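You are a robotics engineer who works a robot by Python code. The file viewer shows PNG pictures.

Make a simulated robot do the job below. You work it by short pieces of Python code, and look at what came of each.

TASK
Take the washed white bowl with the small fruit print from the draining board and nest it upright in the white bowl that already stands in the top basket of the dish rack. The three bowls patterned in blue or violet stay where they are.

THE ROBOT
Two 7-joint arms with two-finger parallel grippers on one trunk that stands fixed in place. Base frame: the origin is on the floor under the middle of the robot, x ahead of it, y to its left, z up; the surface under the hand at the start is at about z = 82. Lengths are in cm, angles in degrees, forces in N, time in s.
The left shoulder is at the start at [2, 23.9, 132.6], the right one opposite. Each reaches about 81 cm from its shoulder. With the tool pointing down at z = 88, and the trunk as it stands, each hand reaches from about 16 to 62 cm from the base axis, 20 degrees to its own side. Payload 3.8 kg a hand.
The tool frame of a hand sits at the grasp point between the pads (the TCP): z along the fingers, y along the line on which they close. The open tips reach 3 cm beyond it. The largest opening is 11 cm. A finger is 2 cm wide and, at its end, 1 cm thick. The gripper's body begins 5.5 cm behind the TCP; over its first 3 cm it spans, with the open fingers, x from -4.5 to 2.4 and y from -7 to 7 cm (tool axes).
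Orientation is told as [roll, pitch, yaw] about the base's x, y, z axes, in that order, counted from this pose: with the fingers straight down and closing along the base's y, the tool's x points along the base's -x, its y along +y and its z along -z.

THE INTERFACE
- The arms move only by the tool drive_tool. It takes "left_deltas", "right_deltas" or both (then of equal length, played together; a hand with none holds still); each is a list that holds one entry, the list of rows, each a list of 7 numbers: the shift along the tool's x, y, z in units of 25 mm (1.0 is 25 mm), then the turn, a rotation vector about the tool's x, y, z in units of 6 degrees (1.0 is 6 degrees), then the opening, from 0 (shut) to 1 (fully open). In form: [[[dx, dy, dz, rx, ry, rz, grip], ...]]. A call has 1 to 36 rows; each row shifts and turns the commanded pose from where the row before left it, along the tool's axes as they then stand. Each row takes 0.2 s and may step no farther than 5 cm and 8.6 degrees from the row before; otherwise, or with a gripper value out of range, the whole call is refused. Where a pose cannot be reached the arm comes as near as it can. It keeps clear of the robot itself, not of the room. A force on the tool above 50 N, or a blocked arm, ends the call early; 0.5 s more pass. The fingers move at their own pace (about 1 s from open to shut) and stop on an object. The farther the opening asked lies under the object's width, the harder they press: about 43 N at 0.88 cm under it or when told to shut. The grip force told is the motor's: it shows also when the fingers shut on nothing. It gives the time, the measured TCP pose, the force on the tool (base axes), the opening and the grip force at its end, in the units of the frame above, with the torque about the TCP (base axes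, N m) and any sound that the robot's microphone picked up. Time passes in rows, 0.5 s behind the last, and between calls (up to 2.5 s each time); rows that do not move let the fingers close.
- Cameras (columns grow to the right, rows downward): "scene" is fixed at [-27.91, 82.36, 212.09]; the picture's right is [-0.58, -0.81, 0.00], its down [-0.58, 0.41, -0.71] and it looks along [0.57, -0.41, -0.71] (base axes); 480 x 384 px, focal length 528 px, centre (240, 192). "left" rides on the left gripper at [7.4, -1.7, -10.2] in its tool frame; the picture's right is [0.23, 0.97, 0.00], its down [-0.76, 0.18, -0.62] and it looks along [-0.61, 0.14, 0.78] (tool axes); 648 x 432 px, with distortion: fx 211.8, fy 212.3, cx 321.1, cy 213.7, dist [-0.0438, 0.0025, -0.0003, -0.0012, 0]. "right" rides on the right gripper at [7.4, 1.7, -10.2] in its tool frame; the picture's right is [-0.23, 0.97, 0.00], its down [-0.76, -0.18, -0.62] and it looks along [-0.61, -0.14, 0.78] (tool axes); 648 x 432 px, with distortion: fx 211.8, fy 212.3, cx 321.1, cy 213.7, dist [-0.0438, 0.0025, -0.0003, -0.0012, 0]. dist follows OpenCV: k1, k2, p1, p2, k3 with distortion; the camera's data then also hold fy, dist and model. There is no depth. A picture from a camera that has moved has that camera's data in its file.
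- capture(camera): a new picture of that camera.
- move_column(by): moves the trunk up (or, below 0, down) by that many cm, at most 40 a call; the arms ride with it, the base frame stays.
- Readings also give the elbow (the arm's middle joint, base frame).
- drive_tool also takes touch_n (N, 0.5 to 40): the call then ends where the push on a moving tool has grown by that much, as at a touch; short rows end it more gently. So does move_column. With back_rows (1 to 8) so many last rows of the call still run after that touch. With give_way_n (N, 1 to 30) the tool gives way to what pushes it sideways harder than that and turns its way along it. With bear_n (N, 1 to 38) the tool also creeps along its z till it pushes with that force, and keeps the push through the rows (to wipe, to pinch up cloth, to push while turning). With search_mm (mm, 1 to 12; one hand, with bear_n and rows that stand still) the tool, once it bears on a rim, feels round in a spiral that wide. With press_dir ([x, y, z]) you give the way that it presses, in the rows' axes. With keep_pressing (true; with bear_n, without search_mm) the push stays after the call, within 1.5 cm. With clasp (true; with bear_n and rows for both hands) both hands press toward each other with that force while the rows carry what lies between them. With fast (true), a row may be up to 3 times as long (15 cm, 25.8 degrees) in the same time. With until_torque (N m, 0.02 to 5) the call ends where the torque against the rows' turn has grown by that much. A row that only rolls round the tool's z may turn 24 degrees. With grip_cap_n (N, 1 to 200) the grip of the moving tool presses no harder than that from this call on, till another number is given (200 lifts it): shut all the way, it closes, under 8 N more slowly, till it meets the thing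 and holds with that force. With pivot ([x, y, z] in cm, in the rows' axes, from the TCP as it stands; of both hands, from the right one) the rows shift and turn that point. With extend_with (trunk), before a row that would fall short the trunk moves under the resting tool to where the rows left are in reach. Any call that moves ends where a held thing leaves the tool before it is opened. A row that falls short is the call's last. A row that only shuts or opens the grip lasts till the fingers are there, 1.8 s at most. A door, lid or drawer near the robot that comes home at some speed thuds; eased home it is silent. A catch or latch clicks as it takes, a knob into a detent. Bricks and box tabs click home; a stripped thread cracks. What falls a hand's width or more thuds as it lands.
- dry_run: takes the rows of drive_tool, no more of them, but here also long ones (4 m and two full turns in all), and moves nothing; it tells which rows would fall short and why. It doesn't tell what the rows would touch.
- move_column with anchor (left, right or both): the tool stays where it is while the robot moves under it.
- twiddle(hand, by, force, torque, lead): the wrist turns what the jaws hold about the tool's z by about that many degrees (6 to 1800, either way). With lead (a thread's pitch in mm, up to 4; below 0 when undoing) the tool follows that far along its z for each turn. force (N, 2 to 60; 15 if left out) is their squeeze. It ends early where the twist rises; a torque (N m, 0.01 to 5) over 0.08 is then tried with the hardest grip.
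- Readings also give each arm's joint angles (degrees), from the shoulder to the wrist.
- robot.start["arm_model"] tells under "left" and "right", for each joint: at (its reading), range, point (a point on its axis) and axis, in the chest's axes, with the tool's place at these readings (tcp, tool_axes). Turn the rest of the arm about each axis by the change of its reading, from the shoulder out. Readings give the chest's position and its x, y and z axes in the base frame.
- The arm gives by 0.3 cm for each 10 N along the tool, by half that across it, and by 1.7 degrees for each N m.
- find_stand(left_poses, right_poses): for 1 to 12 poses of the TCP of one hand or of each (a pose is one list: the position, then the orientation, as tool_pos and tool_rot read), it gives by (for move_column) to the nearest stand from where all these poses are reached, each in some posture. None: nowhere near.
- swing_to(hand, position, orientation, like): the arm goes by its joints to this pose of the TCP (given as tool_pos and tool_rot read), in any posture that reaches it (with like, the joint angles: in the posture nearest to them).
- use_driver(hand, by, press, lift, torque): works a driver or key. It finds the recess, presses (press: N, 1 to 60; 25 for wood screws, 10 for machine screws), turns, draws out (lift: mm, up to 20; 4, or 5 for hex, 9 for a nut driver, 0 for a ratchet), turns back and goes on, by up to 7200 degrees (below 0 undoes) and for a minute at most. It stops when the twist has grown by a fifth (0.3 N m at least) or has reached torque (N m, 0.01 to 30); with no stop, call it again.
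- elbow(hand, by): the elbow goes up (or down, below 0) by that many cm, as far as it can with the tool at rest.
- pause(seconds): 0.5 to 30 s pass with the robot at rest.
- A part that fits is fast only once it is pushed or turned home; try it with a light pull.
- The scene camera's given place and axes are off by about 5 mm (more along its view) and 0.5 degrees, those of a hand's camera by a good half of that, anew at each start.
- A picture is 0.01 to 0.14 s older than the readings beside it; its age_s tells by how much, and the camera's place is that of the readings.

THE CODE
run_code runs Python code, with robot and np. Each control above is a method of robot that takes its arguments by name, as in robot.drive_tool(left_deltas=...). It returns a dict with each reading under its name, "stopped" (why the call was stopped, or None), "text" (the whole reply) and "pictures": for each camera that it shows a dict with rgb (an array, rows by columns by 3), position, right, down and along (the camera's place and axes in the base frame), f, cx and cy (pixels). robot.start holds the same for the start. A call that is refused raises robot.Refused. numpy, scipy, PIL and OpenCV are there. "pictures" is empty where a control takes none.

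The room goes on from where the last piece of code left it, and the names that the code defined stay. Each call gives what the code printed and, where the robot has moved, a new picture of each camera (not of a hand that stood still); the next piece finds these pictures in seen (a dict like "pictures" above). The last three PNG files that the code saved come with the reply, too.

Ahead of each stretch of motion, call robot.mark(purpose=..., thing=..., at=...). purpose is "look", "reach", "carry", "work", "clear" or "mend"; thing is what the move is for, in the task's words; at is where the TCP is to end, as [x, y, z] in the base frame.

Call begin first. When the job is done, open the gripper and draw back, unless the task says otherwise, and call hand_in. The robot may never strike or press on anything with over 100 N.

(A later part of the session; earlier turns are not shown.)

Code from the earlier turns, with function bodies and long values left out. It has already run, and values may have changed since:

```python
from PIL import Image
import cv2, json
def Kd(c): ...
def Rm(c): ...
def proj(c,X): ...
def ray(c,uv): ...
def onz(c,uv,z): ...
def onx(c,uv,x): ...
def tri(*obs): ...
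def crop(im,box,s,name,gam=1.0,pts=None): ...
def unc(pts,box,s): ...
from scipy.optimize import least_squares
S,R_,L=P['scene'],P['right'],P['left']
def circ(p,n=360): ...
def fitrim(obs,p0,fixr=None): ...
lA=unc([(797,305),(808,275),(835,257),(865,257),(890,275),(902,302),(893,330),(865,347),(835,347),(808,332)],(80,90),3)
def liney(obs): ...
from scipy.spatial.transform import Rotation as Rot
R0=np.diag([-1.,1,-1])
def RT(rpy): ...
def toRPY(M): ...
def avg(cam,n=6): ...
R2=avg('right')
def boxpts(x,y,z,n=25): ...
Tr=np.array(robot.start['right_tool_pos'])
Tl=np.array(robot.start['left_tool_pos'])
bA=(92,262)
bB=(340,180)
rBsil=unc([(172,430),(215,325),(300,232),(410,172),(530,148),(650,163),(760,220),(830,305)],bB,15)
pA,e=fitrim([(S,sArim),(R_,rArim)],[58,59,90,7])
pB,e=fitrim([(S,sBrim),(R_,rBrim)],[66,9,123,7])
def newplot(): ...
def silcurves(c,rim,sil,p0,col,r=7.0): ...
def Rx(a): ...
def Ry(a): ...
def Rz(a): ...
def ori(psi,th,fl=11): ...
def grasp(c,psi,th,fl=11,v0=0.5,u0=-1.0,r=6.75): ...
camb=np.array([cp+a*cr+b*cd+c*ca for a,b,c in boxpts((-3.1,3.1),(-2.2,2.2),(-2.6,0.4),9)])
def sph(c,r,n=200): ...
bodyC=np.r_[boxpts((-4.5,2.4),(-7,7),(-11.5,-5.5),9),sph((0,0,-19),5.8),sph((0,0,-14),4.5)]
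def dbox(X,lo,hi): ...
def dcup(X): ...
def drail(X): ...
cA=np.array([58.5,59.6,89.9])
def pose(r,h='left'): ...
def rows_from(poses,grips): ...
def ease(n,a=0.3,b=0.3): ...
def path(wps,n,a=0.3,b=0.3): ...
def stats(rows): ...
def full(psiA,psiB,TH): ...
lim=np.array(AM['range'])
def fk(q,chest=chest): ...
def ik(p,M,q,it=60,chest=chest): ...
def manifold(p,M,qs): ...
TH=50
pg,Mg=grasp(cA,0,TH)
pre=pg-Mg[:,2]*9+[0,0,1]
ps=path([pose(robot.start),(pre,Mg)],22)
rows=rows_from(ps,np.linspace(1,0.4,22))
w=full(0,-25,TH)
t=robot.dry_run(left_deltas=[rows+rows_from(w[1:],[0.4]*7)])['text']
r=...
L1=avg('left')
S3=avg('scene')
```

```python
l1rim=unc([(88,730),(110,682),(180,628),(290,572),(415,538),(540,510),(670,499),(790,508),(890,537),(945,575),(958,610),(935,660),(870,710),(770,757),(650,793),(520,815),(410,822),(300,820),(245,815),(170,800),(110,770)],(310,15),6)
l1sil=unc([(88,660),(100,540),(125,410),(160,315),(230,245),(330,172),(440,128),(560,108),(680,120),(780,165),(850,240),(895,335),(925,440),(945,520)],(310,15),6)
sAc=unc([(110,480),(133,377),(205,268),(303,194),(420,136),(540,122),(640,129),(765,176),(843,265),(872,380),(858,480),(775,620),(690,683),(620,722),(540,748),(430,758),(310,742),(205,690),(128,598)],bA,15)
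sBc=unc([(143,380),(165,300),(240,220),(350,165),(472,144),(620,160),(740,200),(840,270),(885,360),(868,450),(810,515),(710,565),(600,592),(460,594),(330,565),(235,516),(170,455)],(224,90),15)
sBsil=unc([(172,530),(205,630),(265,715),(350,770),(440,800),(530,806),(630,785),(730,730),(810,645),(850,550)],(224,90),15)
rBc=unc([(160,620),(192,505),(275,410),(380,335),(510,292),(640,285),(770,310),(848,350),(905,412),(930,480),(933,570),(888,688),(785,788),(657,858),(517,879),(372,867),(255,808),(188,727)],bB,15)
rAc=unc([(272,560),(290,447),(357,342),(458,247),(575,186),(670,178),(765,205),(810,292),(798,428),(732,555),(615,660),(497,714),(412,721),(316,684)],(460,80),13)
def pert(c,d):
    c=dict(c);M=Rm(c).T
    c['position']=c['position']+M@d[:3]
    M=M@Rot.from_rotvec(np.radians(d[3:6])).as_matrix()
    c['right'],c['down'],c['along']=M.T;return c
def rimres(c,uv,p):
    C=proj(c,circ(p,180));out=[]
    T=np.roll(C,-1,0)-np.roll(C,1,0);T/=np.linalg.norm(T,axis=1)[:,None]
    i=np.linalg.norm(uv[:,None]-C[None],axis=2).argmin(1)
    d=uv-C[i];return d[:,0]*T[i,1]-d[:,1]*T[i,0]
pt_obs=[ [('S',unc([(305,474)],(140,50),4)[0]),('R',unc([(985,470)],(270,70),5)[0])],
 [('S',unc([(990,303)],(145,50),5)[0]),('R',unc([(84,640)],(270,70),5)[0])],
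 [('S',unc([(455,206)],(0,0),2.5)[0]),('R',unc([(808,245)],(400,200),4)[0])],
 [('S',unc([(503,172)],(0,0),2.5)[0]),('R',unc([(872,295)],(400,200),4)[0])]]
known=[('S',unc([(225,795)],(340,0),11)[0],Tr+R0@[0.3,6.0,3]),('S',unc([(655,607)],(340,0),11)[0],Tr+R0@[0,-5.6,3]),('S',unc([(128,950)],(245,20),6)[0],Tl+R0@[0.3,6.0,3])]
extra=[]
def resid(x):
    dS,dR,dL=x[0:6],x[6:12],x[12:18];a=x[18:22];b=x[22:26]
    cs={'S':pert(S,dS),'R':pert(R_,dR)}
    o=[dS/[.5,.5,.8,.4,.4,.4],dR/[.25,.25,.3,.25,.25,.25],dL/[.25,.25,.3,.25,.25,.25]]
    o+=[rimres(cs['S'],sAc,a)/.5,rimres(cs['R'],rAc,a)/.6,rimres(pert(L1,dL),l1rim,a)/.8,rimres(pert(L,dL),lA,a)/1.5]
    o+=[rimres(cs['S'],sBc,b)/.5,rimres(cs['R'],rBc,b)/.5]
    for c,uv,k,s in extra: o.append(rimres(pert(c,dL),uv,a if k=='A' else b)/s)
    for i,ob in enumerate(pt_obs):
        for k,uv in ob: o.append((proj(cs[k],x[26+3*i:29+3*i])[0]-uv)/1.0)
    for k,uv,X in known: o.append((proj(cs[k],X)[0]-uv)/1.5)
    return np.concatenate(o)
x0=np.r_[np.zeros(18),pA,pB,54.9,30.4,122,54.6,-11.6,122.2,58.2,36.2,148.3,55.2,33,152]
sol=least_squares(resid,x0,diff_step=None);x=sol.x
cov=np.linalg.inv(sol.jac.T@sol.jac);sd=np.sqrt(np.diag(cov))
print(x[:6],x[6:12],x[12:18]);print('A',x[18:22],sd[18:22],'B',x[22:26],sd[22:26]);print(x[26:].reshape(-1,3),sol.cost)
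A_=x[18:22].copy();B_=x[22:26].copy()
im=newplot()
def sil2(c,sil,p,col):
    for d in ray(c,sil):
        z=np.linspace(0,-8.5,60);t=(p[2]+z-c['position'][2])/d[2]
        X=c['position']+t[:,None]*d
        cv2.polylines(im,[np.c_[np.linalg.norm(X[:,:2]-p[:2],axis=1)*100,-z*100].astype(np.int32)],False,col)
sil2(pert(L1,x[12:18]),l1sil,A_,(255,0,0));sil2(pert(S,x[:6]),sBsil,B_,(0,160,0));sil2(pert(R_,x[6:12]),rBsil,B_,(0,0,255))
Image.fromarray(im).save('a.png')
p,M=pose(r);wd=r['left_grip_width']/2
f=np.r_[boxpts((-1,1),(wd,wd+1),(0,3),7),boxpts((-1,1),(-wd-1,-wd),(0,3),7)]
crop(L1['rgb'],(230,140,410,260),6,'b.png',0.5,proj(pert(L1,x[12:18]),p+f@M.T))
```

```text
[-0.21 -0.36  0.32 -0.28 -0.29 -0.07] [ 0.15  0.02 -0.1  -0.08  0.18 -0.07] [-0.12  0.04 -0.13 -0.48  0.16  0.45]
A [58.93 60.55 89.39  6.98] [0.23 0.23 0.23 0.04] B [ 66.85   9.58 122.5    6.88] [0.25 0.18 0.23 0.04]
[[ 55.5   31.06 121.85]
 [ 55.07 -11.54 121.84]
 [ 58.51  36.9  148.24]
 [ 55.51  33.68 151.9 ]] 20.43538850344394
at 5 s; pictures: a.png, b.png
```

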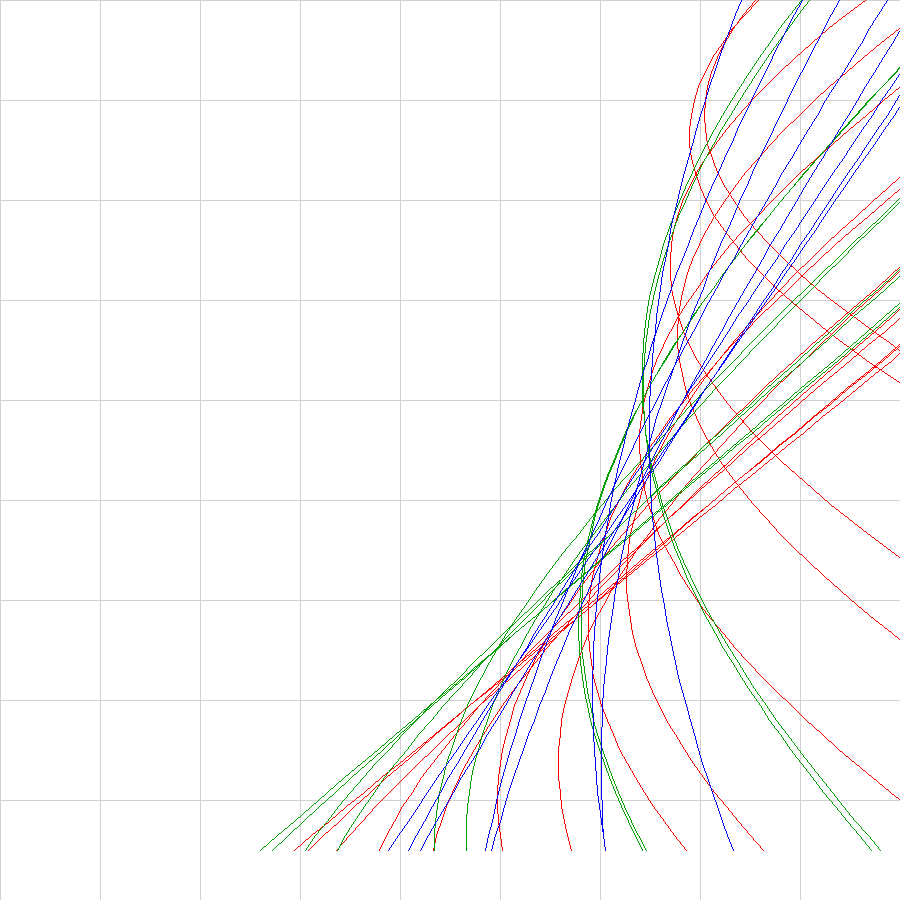

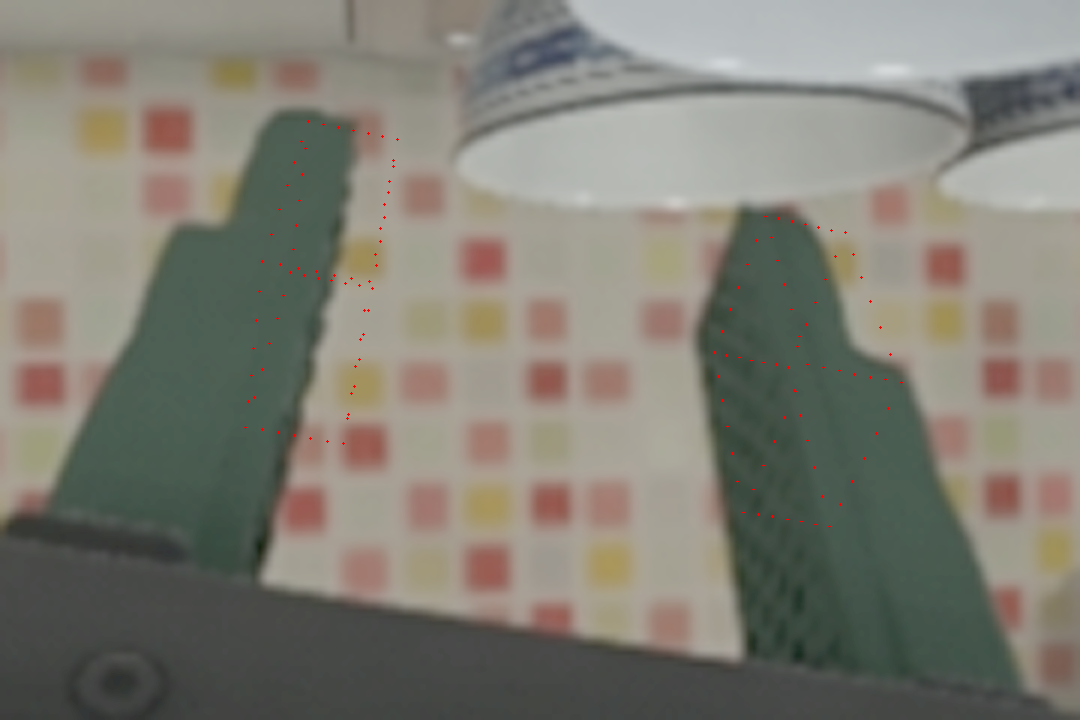

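```python
def tile(items,name,s=12,h=20,gam=0.55):
    ims=[]
    for im,(u,v) in items:
        c=cv2.resize(im[v-h:v+h,u-h:u+h],None,fx=s,fy=s,interpolation=cv2.INTER_CUBIC);ims.append((255*(c/255.)**gam).astype(np.uint8))
    rowsx=[np.hstack(ims[i:i+2]) for i in range(0,len(ims),2)]
    Image.fromarray(np.vstack(rowsx)).save(name)
tile([(L['rgb'],(235,160)),(L['rgb'],(398,195)),(R2['rgb'],(243,200)),(R2['rgb'],(402,168))],'a.png')
tile([(L1['rgb'],(175,242)),(L1['rgb'],(250,255)),(L1['rgb'],(408,277)),(L1['rgb'],(462,284))],'b.png',gam=0.4)
tile([(R2['rgb'],(184,287)),(R2['rgb'],(233,282)),(R2['rgb'],(379,262)),(R2['rgb'],(447,251))],'c.png',gam=0.4)
print(M.T@(L1['position']-p), M.T@Rm(L1).T)
```

```text
[  7.5   -1.87 -10.1 ] [[ 0.23 -0.76 -0.61]
 [ 0.97  0.18  0.14]
 [ 0.   -0.62  0.78]]
at 5 s; pictures: a.png, b.png, c.png
```

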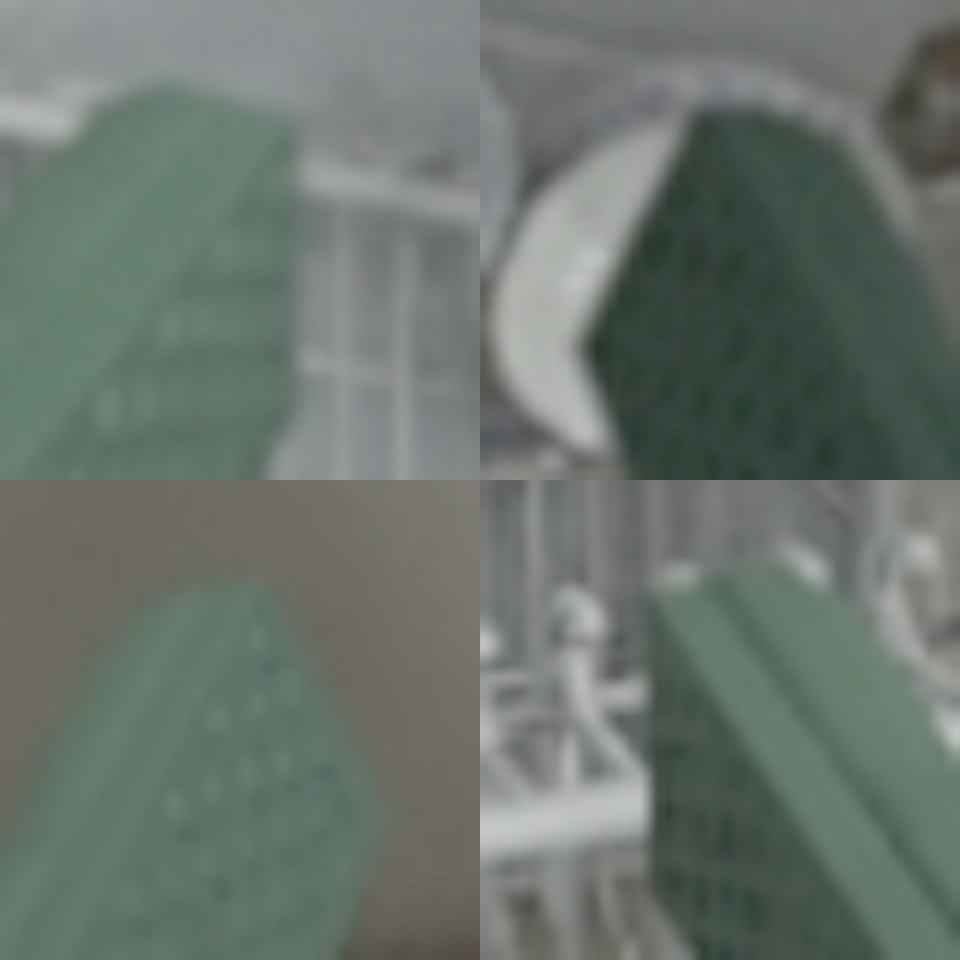

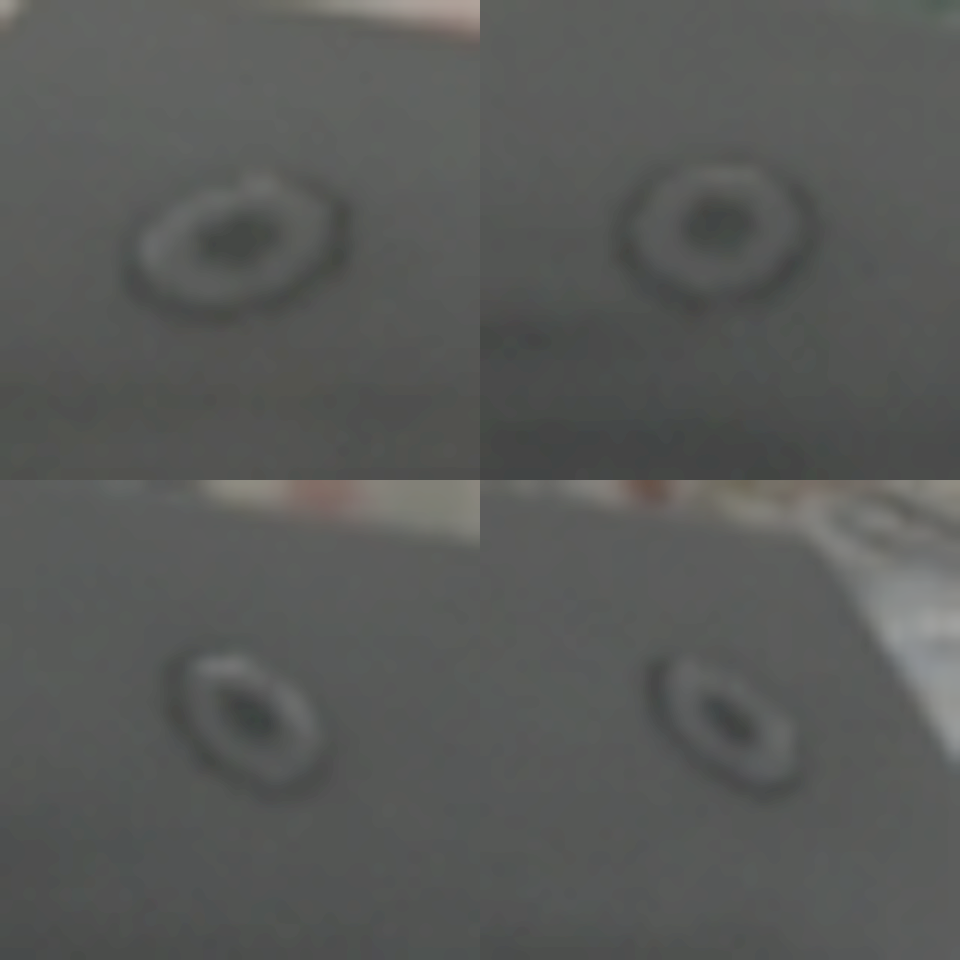

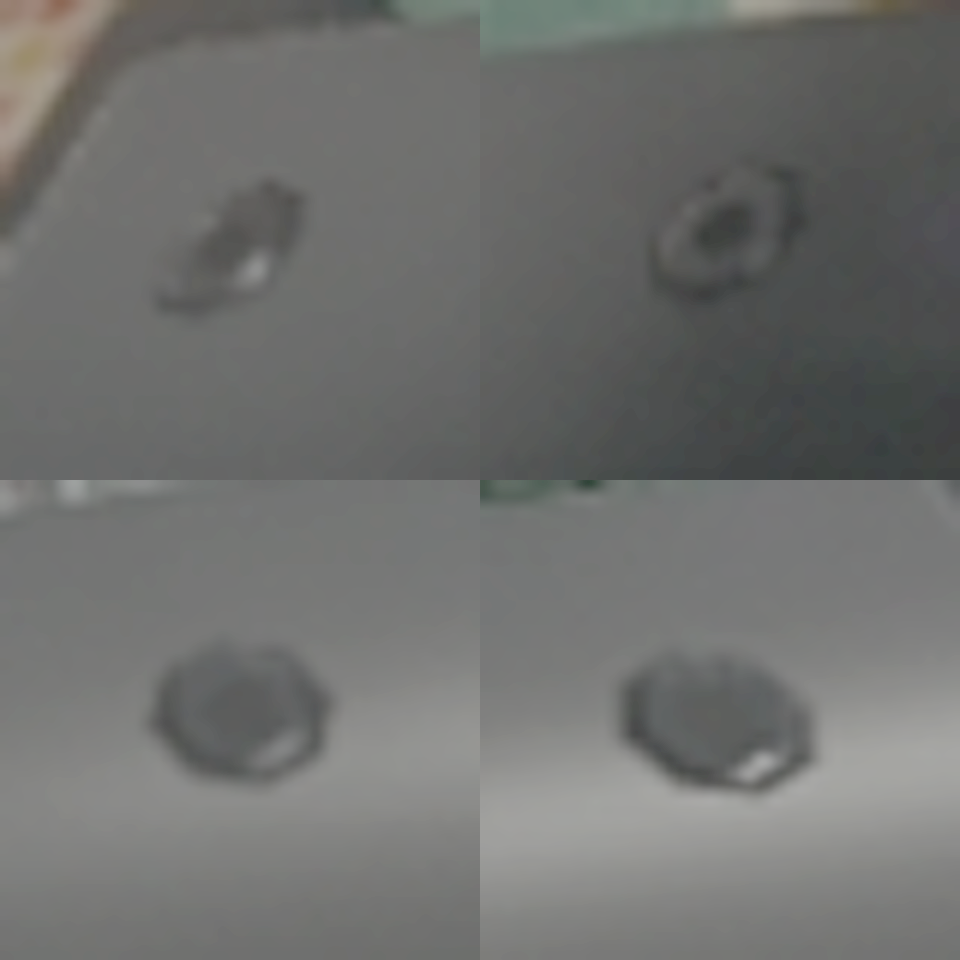

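```python
def tu(c,pt,i): return unc([(pt[0]-480*(i%2),pt[1]-480*(i//2))],(c[0]-20,c[1]-20),12)[0]
def toolcam(c,sg):
    c=dict(c);c['position']=np.array([7.4,-1.7*sg,-10.2])
    c['right']=np.array([0.2275*sg,0.9738,0]);al=np.array([-0.6075,0.1415*sg,0.7817]);al-=c['right']*(al@c['right']);al/=np.linalg.norm(al)
    c['along']=al;c['down']=np.cross(al,c['right']);return c
TL,TR=toolcam(L,1),toolcam(R_,-1)
tips=[('L',tu((235,160),(298,125),0),1,-1,11),('L',tu((235,160),(296,410),0),-1,-1,11),('L',tu((398,195),(693,110),1),1,1,11),('L',tu((398,195),(578,348),1),-1,1,11),
('R',tu((243,200),(262,575),2),1,-1,11),('R',tu((243,200),(388,820),2),-1,-1,11),('R',tu((402,168),(648,595),3),1,1,11),('R',tu((402,168),(655,895),3),-1,1,11),
('L',unc([(356,120)],(230,140),6)[0],1,-1,4.4),('L',unc([(742,205)],(230,140),6)[0],1,1,4.4),('L',unc([(696,335)],(230,140),6)[0],-1,1,4.4)]
scr=[('L',tu((175,242),(237,247),0),-1,1),('L',tu((250,255),(717,232),1),-1,0),('L',tu((408,277),(247,720),2),1,0),('L',tu((462,284),(724,724),3),1,1),
('R',tu((184,287),(230,248),0),-1,1),('R',tu((233,282),(728,232),1),-1,0),('R',tu((379,262),(241,712),2),1,0),('R',tu((447,251),(716,718),3),1,1)]
def resid2(x):
    o=[resid(x[:38])];g=x[38:]
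    cs={'L':pert(TL,x[12:18]),'R':pert(TR,x[6:12])}
    for k,uv,sx,sy,w in tips: o.append((proj(cs[k],[g[0]*sx+g[7],sy*(w/2+g[1]),g[2]])[0]-uv)/0.8)
    for k,uv,sy,j in scr: o.append((proj(cs[k],[g[3],sy*g[4+j],g[6]])[0]-uv)/0.6)
    o.append([(g[0]-1)/.15,g[1]/.1,(g[2]-3)/.1,(g[3]-2.3)/.2,g[7]/.03])
    return np.concatenate(o)
x0=np.r_[x[:38],1,0,3,2.3,2.2,4,-6.3,0]
sol=least_squares(resid2,x0);x=sol.x
cov=np.linalg.inv(sol.jac.T@sol.jac);sd=np.sqrt(np.diag(cov))
print(x[:6],x[6:12],x[12:18]);print('A',x[18:22],sd[18:22],'B',x[22:26],sd[22:26]);print(x[26:38].reshape(-1,3),x[38:],sol.cost)
print(sol.fun[-43:].round(1))
A_=x[18:22].copy();B_=x[22:26].copy();dL=x[12:18].copy()
```

```text
[-0.23 -0.24  0.01 -0.23 -0.3  -0.07] [ 0.13 -0.22 -0.65 -0.39  0.13 -0.12] [ 0.09  0.09 -0.08 -0.47  0.14  0.12]
A [58.91 60.69 89.42  6.98] [0.16 0.09 0.08 0.04] B [ 66.83   9.64 122.61   6.92] [0.17 0.07 0.17 0.03]
[[ 55.35  31.21 122.01]
 [ 55.16 -11.71 121.73]
 [ 58.22  37.14 148.52]
 [ 55.2   33.93 152.17]] [ 0.95  0.06  2.97  2.28  2.54  4.63 -6.3  -0.01] 32.34591846052249
[-0.5 -0.5 -0.1  1.3  1.  -1.  -0.3 -0.2  0.3  1.2  0.1 -0.  -0.1  0.1 -0.4 -1.6  0.3  0.5 -0.1 -0.2 -0.5 -0.  -0.   0.5  0.3  0.2  0.1 -0.1 -0.3 -0.7  0.1
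  0.4 -0.3  0.2 -0.1 -0.4  0.3 -0.1 -0.4  0.6 -0.3 -0.1 -0.3]
at 5 s; pictures: none, as the robot has not moved
```

```python
cA=np.array([58.91,60.69,89.6]);cB=np.array([66.83,9.64,122.8])
pg,Mg=grasp(cA,0,TH,fl=11,v0=0.3,u0=-0.95,r=6.88)
cur=(pre,Mg)
p_now,M_now=pose(r)
start=((pre+p_now)/2,Mg)
ps=path([start,(pg-Mg[:,2]*4+[0,0.1,0.2],Mg),(pg,Mg)],7,0.35,0.5)
rows=rows_from(ps,np.linspace(0.39,0.28,7));print(stats(rows))
print(robot.dry_run(left_deltas=[rows])['text'])
robot.mark(purpose='reach',thing='white bowl with the fruit print',at=[float(v) for v in pg.round(1)])
r=robot.drive_tool(left_deltas=[rows]);print(r['text']);print(pg,toRPY(Mg))
L2=avg('left')
crop(L2['rgb'],(250,60,560,270),3.5,'a.png',0.7,proj(pert(L2,dL),circ(A_,90)))
```

```text
(7, np.float64(2.16), np.float64(0.0))
every row is in reach
t: 6.5
left_tool_pos: [57.79, 53.62, 89.86]
left_tool_rot: [16.7, -48.9, -12.6]
left_ft_force: [-0.5, 0.5, -1.0]
left_ft_torque: [-0.01, -0.02, 0.03]
left_grip_width: 3.06
left_grip_force: 0.0
left_joint angles: [40.6, 51.3, -62.9, 52.3, -131.4, 12.0, -164.4]
left_elbow: [17.42, 47.41, 116.69]
right_tool_pos: [35.58, 1.57, 154.68]
right_tool_rot: [-0.1, 0.0, 0.1]
right_ft_force: [-0.2, 0.0, 0.8]
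right_ft_torque: [-0.01, 0.01, -0.01]
right_grip_width: 11.0
right_grip_force: 0.0
right_joint angles: [146.6, -2.8, -103.4, 48.8, 144.5, -115.0, 57.4]
right_elbow: [20.27, -19.19, 158.78]
left joints allow a turn about the tool's z of: [60.0, -360.0]
trunk travel left (down, up): [-42.3, 14.7]
chest position: [0.09, 0.03, 132.66]
chest axes: [[1.0, 0.0001, -0.0002], [-0.0001, 1.0, 0.0], [0.0002, 0.0, 1.0]]
[57.96 53.75 89.89] [ 16.83 -48.76 -12.81]
at 7 s; pictures: scene, left, a.png
```

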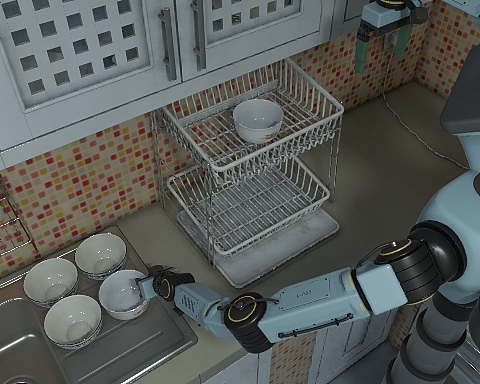

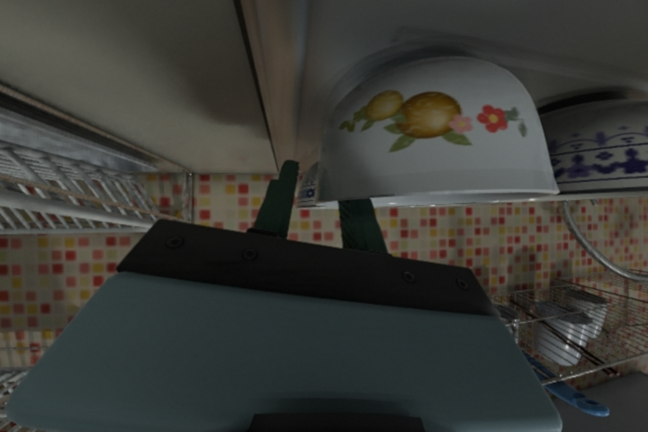

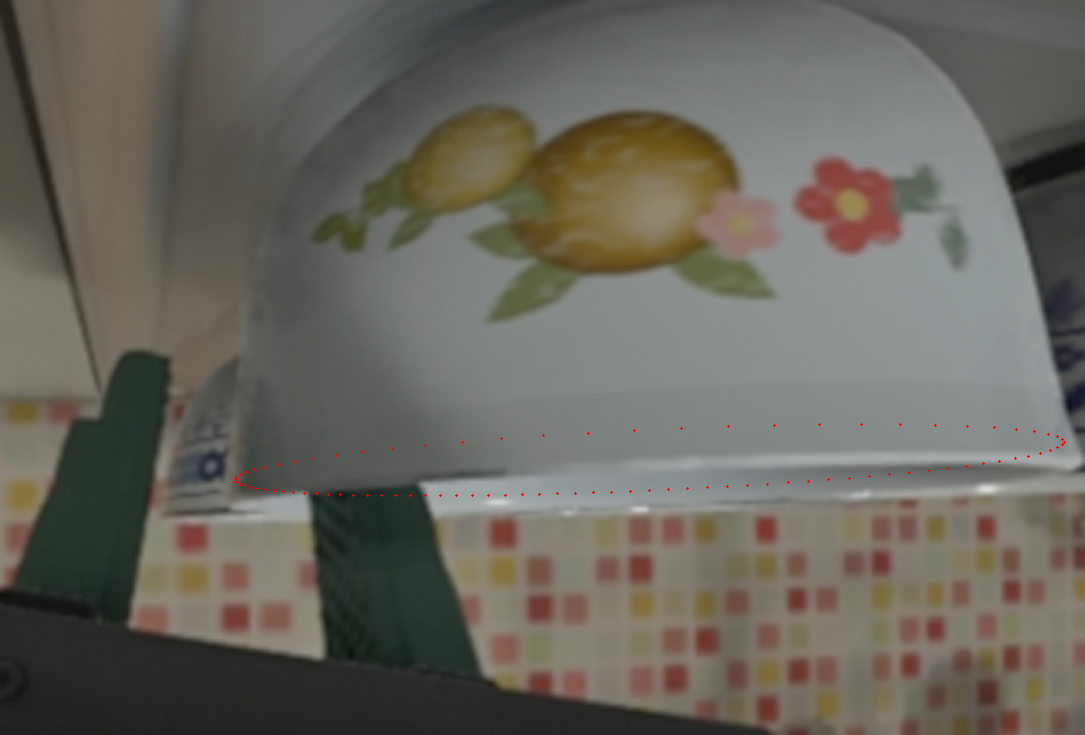

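```python
r=robot.drive_tool(left_deltas=[[[0,0,0,0,0,0,0.0]]]);print(r['text'])
L3=avg('left')
print(L2['position'],L3['position'])
crop(L3['rgb'],(270,35,580,245),3.5,'a.png',0.7,proj(pert(L3,dL),circ(A_,90)))
```

```text
t: 7.3
left_tool_pos: [57.78, 53.6, 89.84]
left_tool_rot: [16.4, -49.0, -12.5]
left_ft_force: [0.6, -0.3, 0.3]
left_mean force: [0.01, 0.11, -0.01]
left_ft_torque: [-0.08, 0.02, -0.02]
left_grip_width: 0.62
left_grip_force: 42.6
left_joint angles: [40.6, 51.3, -63.0, 52.4, -131.1, 12.0, -164.5]
left_elbow: [17.42, 47.41, 116.69]
right_tool_pos: [35.57, 1.58, 154.68]
right_tool_rot: [-0.1, 0.0, 0.1]
right_ft_force: [0.3, 0.0, 0.4]
right_mean force: [-0.08, 0.18, 0.46]
right_ft_torque: [0.02, -0.02, 0.0]
right_grip_width: 11.0
right_grip_force: 0.1
right_joint angles: [146.6, -2.8, -103.4, 48.8, 144.5, -115.1, 57.4]
right_elbow: [20.27, -19.19, 158.78]
left joints allow a turn about the tool's z of: [60.0, -360.0]
trunk travel left (down, up): [-42.3, 14.7]
chest position: [0.08, 0.04, 132.66]
chest axes: [[1.0, 0.0, -0.0001], [0.0, 1.0, -0.0001], [0.0001, 0.0001, 1.0]]
[45.29 51.74 90.48] [45.27 51.72 90.47]
at 7 s; pictures: scene, left, a.png
```

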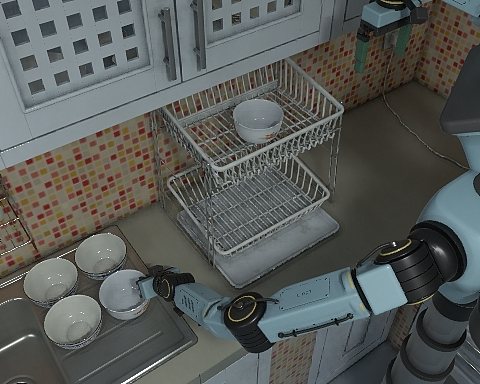

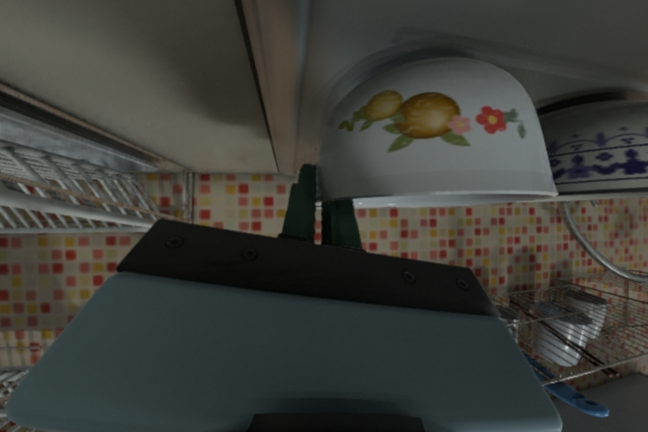

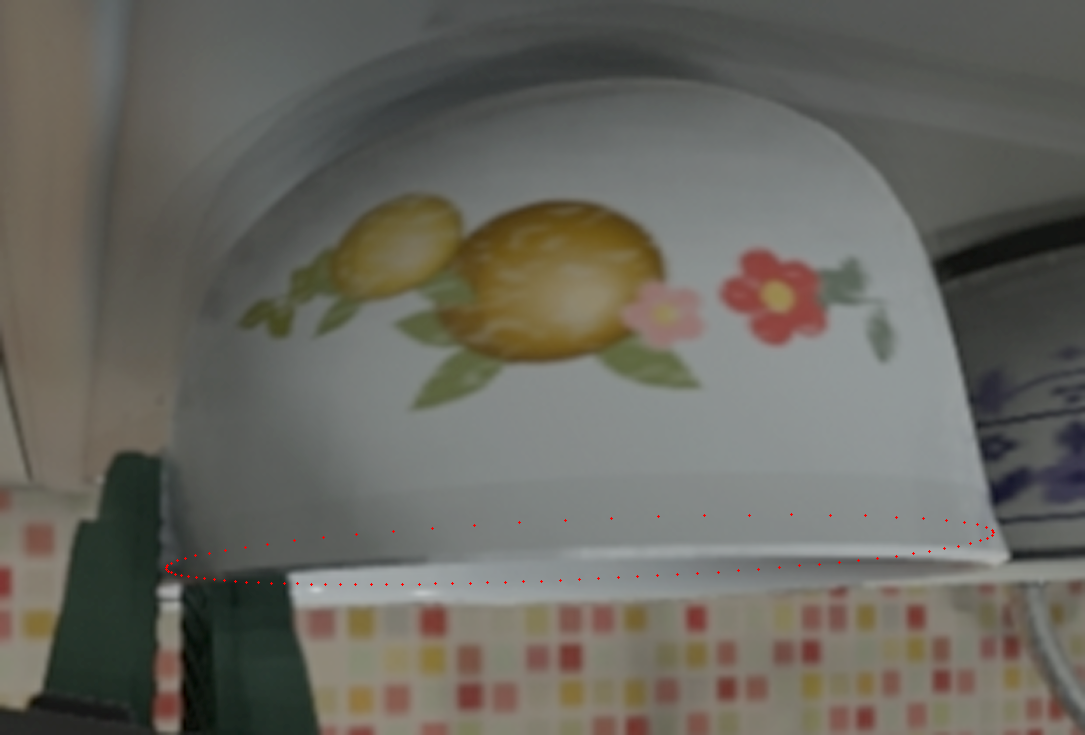

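```python
pG,MG=pose(r)
prof=[(7.2,0.1),(6.9,-1.5),(6.7,-2.7),(6.45,-4.2),(5.9,-5.7),(5.0,-6.7),(3.8,-7.3),(3.6,-7.8),(0.1,-7.8)]
prof=np.array(prof);tt=np.linspace(0,len(prof)-1,33);profd=np.c_[np.interp(tt,range(len(prof)),prof[:,0]),np.interp(tt,range(len(prof)),prof[:,1])]
bowlL=np.vstack([circ([0,0,z,rr],48) for rr,z in profd])
cA=np.array([58.85,60.65,89.7])
bowlT=(cA+bowlL-pG)@MG
cT=MG.T@(cA-pG);print(cT)
def drack(X): return min(dbox(X,(54.2,-13,82),(88,33.5,122.8)),dbox(X,(44,-13,82),(88,33,85)))
def tool_for(center,psi,tilt=0):
    Mb=Rz(psi)@Ry(-tilt);M=Mb@MG
    return np.array(center)-M@cT,M
wp=[(pG,MG),(pG+[-0.6,-0.5,8],MG),tool_for((52.5,54,116),-6),tool_for((50.5,43,130),-14),tool_for((53.5,29,133.6),-20)]
ps=path(wp,26,0.3,0.3)
rows=rows_from(ps,[0]*26);print(stats(rows))
q=np.array(r['left_joint angles'])
for p,M in ps:
    q,e=ik(p,M,q);J=fk(q)[2]
    print(p.round(1),'bowl-rack %.1f body-cup %.1f cam-rack %.1f'%(drack(p+bowlT@M.T),dcup(p+bodyC@M.T),drack(p+camb@M.T)),q.round(0),J[3].round(0))
w2=[ps[-1],tool_for((61,13,132),-25,4),tool_for((66,9.8,130),-25,2),tool_for(cB+[0,0,2.5],-25)]
print(robot.dry_run(left_deltas=[rows+rows_from(w2,[0]*3)])['text'])
```

```text
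[0.42 6.9  1.75]
(26, np.float64(3.15), np.float64(1.35))
[57.8 53.6 89.8] bowl-rack 19.9 body-cup 37.9 cam-rack 15.7 [  41.   51.  -63.   52. -131.   12. -165.] [ 18.  47. 117.]
[57.8 53.6 90.1] bowl-rack 19.9 body-cup 37.6 cam-rack 15.7 [  41.   52.  -63.   53. -131.   12. -164.] [ 17.  48. 117.]
[57.7 53.6 91.1] bowl-rack 19.9 body-cup 36.8 cam-rack 15.9 [  40.   53.  -61.   56. -133.   14. -163.] [ 17.  48. 117.]
[57.7 53.5 92.5] bowl-rack 19.9 body-cup 35.5 cam-rack 16.3 [  39.   55.  -60.   59. -135.   17. -161.] [ 16.  49. 118.]
[57.6 53.4 94.5] bowl-rack 19.8 body-cup 33.7 cam-rack 17.0 [  39.   57.  -58.   64. -136.   20. -159.] [ 16.  50. 119.]
[57.3 53.2 96.8] bowl-rack 19.6 body-cup 31.8 cam-rack 17.1 [  39.   60.  -57.   69. -137.   23. -158.] [ 15.  51. 120.]
[56.9 52.9 99.3] bowl-rack 19.2 body-cup 29.7 cam-rack 17.1 [  40.   63.  -56.   75. -137.   26. -156.] [ 14.  52. 121.]
[ 56.2  52.4 102. ] bowl-rack 18.7 body-cup 27.6 cam-rack 17.2 [  40.   67.  -55.   81. -136.   29. -155.] [ 13.  53. 122.]
[ 55.3  51.7 104.7] bowl-rack 18.0 body-cup 25.9 cam-rack 17.3 [  40.   70.  -54.   87. -135.   32. -154.] [ 12.  53. 124.]
[ 54.3  50.8 107.4] bowl-rack 17.2 body-cup 24.4 cam-rack 17.5 [  41.   74.  -53.   93. -134.   35. -153.] [ 11.  54. 125.]
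[ 53.2  49.9 110. ] bowl-rack 16.1 body-cup 23.3 cam-rack 17.8 [  42.   77.  -53.   98. -132.   37. -153.] [ 10.  55. 127.]
[ 52.1  48.7 112.6] bowl-rack 15.0 body-cup 21.9 cam-rack 18.1 [  43.   80.  -52.  103. -130.   40. -153.] [  9.  55. 128.]
[ 51.   47.5 115.3] bowl-rack 13.8 body-cup 20.3 cam-rack 18.5 [  45.   83.  -51.  108. -127.   43. -153.] [  8.  56. 130.]
[ 50.1  46.2 118. ] bowl-rack 12.5 body-cup 18.8 cam-rack 18.8 [  47.   85.  -49.  112. -124.   46. -154.] [  7.  56. 131.]
[ 49.3  44.7 120.6] bowl-rack 11.1 body-cup 17.1 cam-rack 19.0 [  49.   86.  -47.  115. -121.   49. -155.] [  7.  56. 131.]
[ 48.6  43.1 123.2] bowl-rack 9.6 body-cup 15.5 cam-rack 19.2 [  52.   86.  -45.  117. -118.   54. -156.] [  7.  56. 131.]
[ 48.1  41.4 125.6] bowl-rack 8.3 body-cup 14.1 cam-rack 19.3 [  55.   84.  -43.  119. -116.   59. -156.] [  8.  56. 131.]
[ 47.8  39.4 127.8] bowl-rack 6.7 body-cup 13.1 cam-rack 19.5 [  58.   82.  -41.  121. -115.   64. -157.] [  9.  56. 131.]
[ 47.7  37.2 129.6] bowl-rack 5.1 body-cup 12.2 cam-rack 19.8 [  61.   78.  -40.  122. -114.   70. -156.] [ 11.  55. 130.]
[ 47.9  34.8 131. ] bowl-rack 3.6 body-cup 11.5 cam-rack 19.9 [  64.   73.  -40.  123. -115.   75. -155.] [ 13.  54. 130.]
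[ 48.2  32.2 132. ] bowl-rack 2.6 body-cup 10.8 cam-rack 19.6 [  67.   68.  -40.  123. -116.   80. -154.] [ 16.  53. 129.]
[ 48.6  29.7 132.7] bowl-rack 1.9 body-cup 10.1 cam-rack 19.1 [  70.   63.  -41.  123. -117.   83. -152.] [ 18.  52. 129.]
[ 49.1  27.3 133.1] bowl-rack 2.4 body-cup 9.5 cam-rack 18.8 [  72.   59.  -43.  122. -119.   86. -151.] [ 20.  51. 129.]
[ 49.5  25.4 133.4] bowl-rack 2.7 body-cup 9.0 cam-rack 18.5 [  73.   56.  -44.  122. -120.   88. -150.] [ 22.  49. 129.]
[ 49.8  23.9 133.6] bowl-rack 2.8 body-cup 8.6 cam-rack 18.3 [  75.   53.  -45.  121. -121.   89. -149.] [ 23.  48. 129.]
[ 50.   23.  133.7] bowl-rack 3.0 body-cup 8.4 cam-rack 18.2 [  75.   51.  -45.  121. -122.   89. -149.] [ 24.  48. 129.]
[ 50.1  22.7 133.7] bowl-rack 3.0 body-cup 8.3 cam-rack 18.1 [  75.   51.  -46.  120. -122.   89. -149.] [ 24.  48. 129.]
every row is in reach
at 7 s; pictures: scene
```

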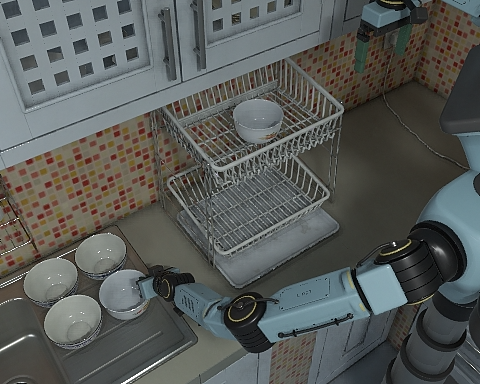

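```python
wp=[(pG,MG),(pG+[-0.6,-0.5,8],MG),tool_for((52.5,54.5,117),-6),tool_for((50.3,43.5,131.5),-14),tool_for((53,29,135),-20)]
ps=path(wp,25,0.33,0.28)
rows=rows_from(ps,[0]*25);print(stats(rows))
print(min(drack(p+bowlT@M.T) for p,M in ps),min(dcup(p+bodyC@M.T) for p,M in ps))
t=robot.dry_run(left_deltas=[rows])['text'];print(t)
pf,Mf=tool_for(cB+[0,0,2.5],-25)
if 'every row' in t:
    robot.mark(purpose='carry',thing='white bowl with the fruit print',at=[float(v) for v in pf.round(1)])
    r=robot.drive_tool(left_deltas=[rows]);print(r['text']);print(ps[-1][0],toRPY(ps[-1][1]))
    last=ps[-1]
    L4=avg('left');S4=avg('scene');R4=avg('right')
    crop(L4['rgb'],(170,35,580,245),2.6,'a.png',0.7,proj(pert(L4,dL),circ(B_,90)))
    Image.fromarray(R4['rgb']).save('b.png')
```

```text
(25, np.float64(3.38), np.float64(1.42))
3.45691590012591 8.607955092317962
every row is in reach
t: 9.9
left_tool_pos: [53.96, 50.89, 109.23]
left_tool_rot: [16.4, -49.0, -15.1]
left_ft_force: [0.4, 0.4, -1.4]
left_ft_torque: [-0.03, -0.01, -0.02]
left_grip_width: 0.02
left_grip_force: 33.2
left_joint angles: [49.1, 76.7, -61.4, 94.6, -131.8, 34.9, -151.8]
left_elbow: [10.25, 54.71, 127.53]
right_tool_pos: [35.71, 1.54, 154.63]
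right_tool_rot: [-0.1, 0.0, 0.1]
right_ft_force: [-0.3, -0.6, 0.5]
right_ft_torque: [-0.02, 0.01, -0.02]
right_grip_width: 11.0
right_grip_force: 0.1
right_joint angles: [146.5, -2.5, -103.4, 49.5, 144.5, -114.7, 57.6]
right_elbow: [20.05, -19.65, 159.18]
left joints allow a turn about the tool's z of: [20.0, -360.0]
trunk travel left (down, up): [-42.4, 14.6]
chest position: [-0.02, 0.09, 132.84]
chest axes: [[1.0, 0.0, -0.0006], [0.0, 1.0, -0.0004], [0.0006, 0.0004, 1.0]]
stopped in row 11 (left hand): the held thing left the tool; the commanded pose is now the measured one
[ 49.58  22.74 135.14] [ 16.4 -49.  -32.5]
at 10 s; pictures: scene, left, a.png, b.png
```

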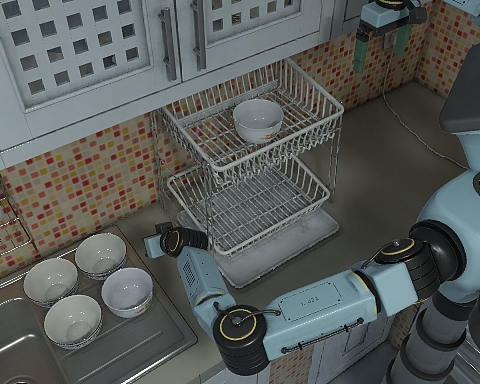

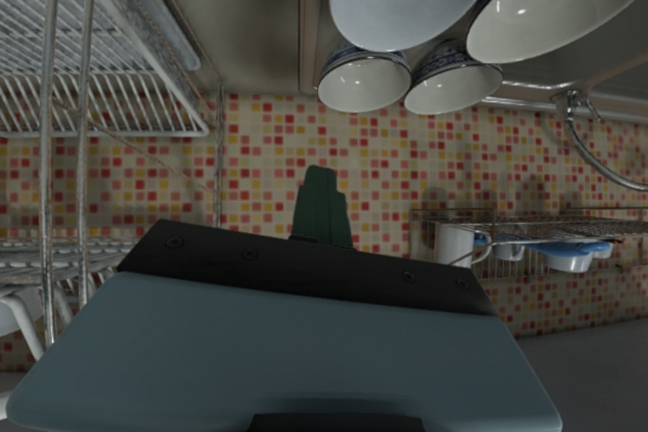

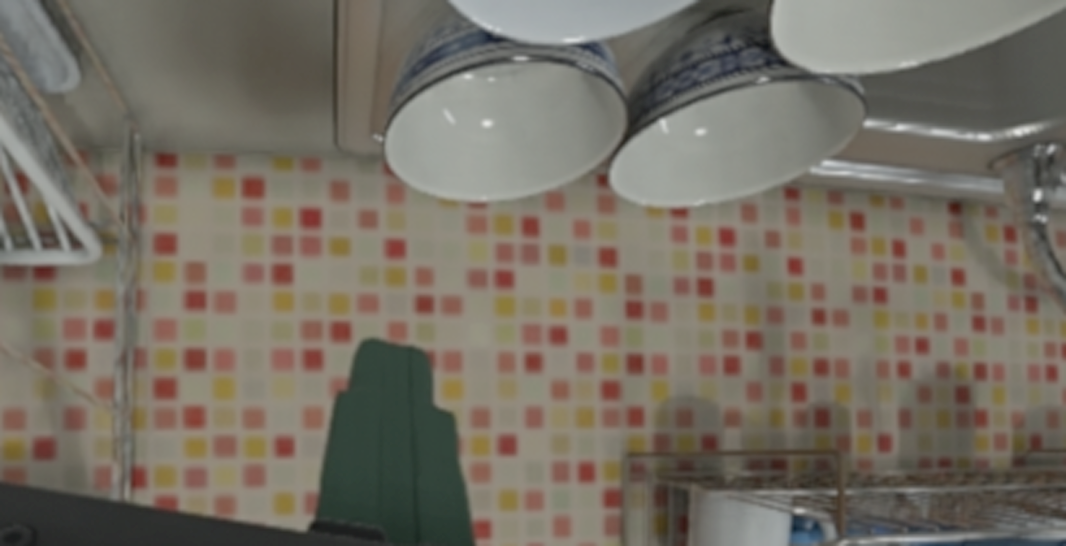

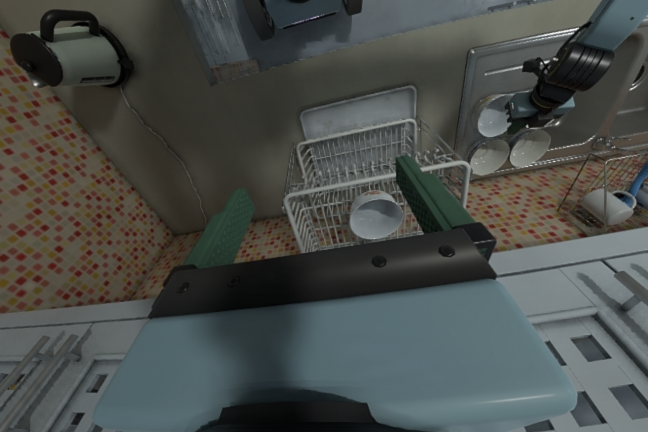

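```python
dS=x[:6].copy();dR=x[6:12].copy()
crop(S4['rgb'],(10,220,170,360),6.5,'a.png',0.7,proj(pert(S,dS),circ(A_,90)))
crop(S3['rgb'],(10,220,170,360),6.5,'b.png',0.7,proj(pert(S,dS),circ(A_,90)))
crop(R4['rgb'],(455,75,575,185),8,'c.png',0.7,proj(pert(R4,dR),circ(A_,90)))
print(r.keys())
```

```text
dict_keys(['stopped', 'text', 't', 'left_tool_pos', 'left_tool_rot', 'left_ft_force', 'left_ft_torque', 'left_grip_width', 'left_grip_force', 'left_joint angles', 'left_elbow', 'right_tool_pos', 'right_tool_rot', 'right_ft_force', 'right_ft_torque', 'right_grip_width', 'right_grip_force', 'right_joint angles', 'right_elbow', "left joints allow a turn about the tool's z of", 'trunk travel left (down, up)', 'chest position', 'chest axes', 'stopped in row 11 (left hand)', 'pictures'])
at 10 s; pictures: a.png, b.png, c.png
```

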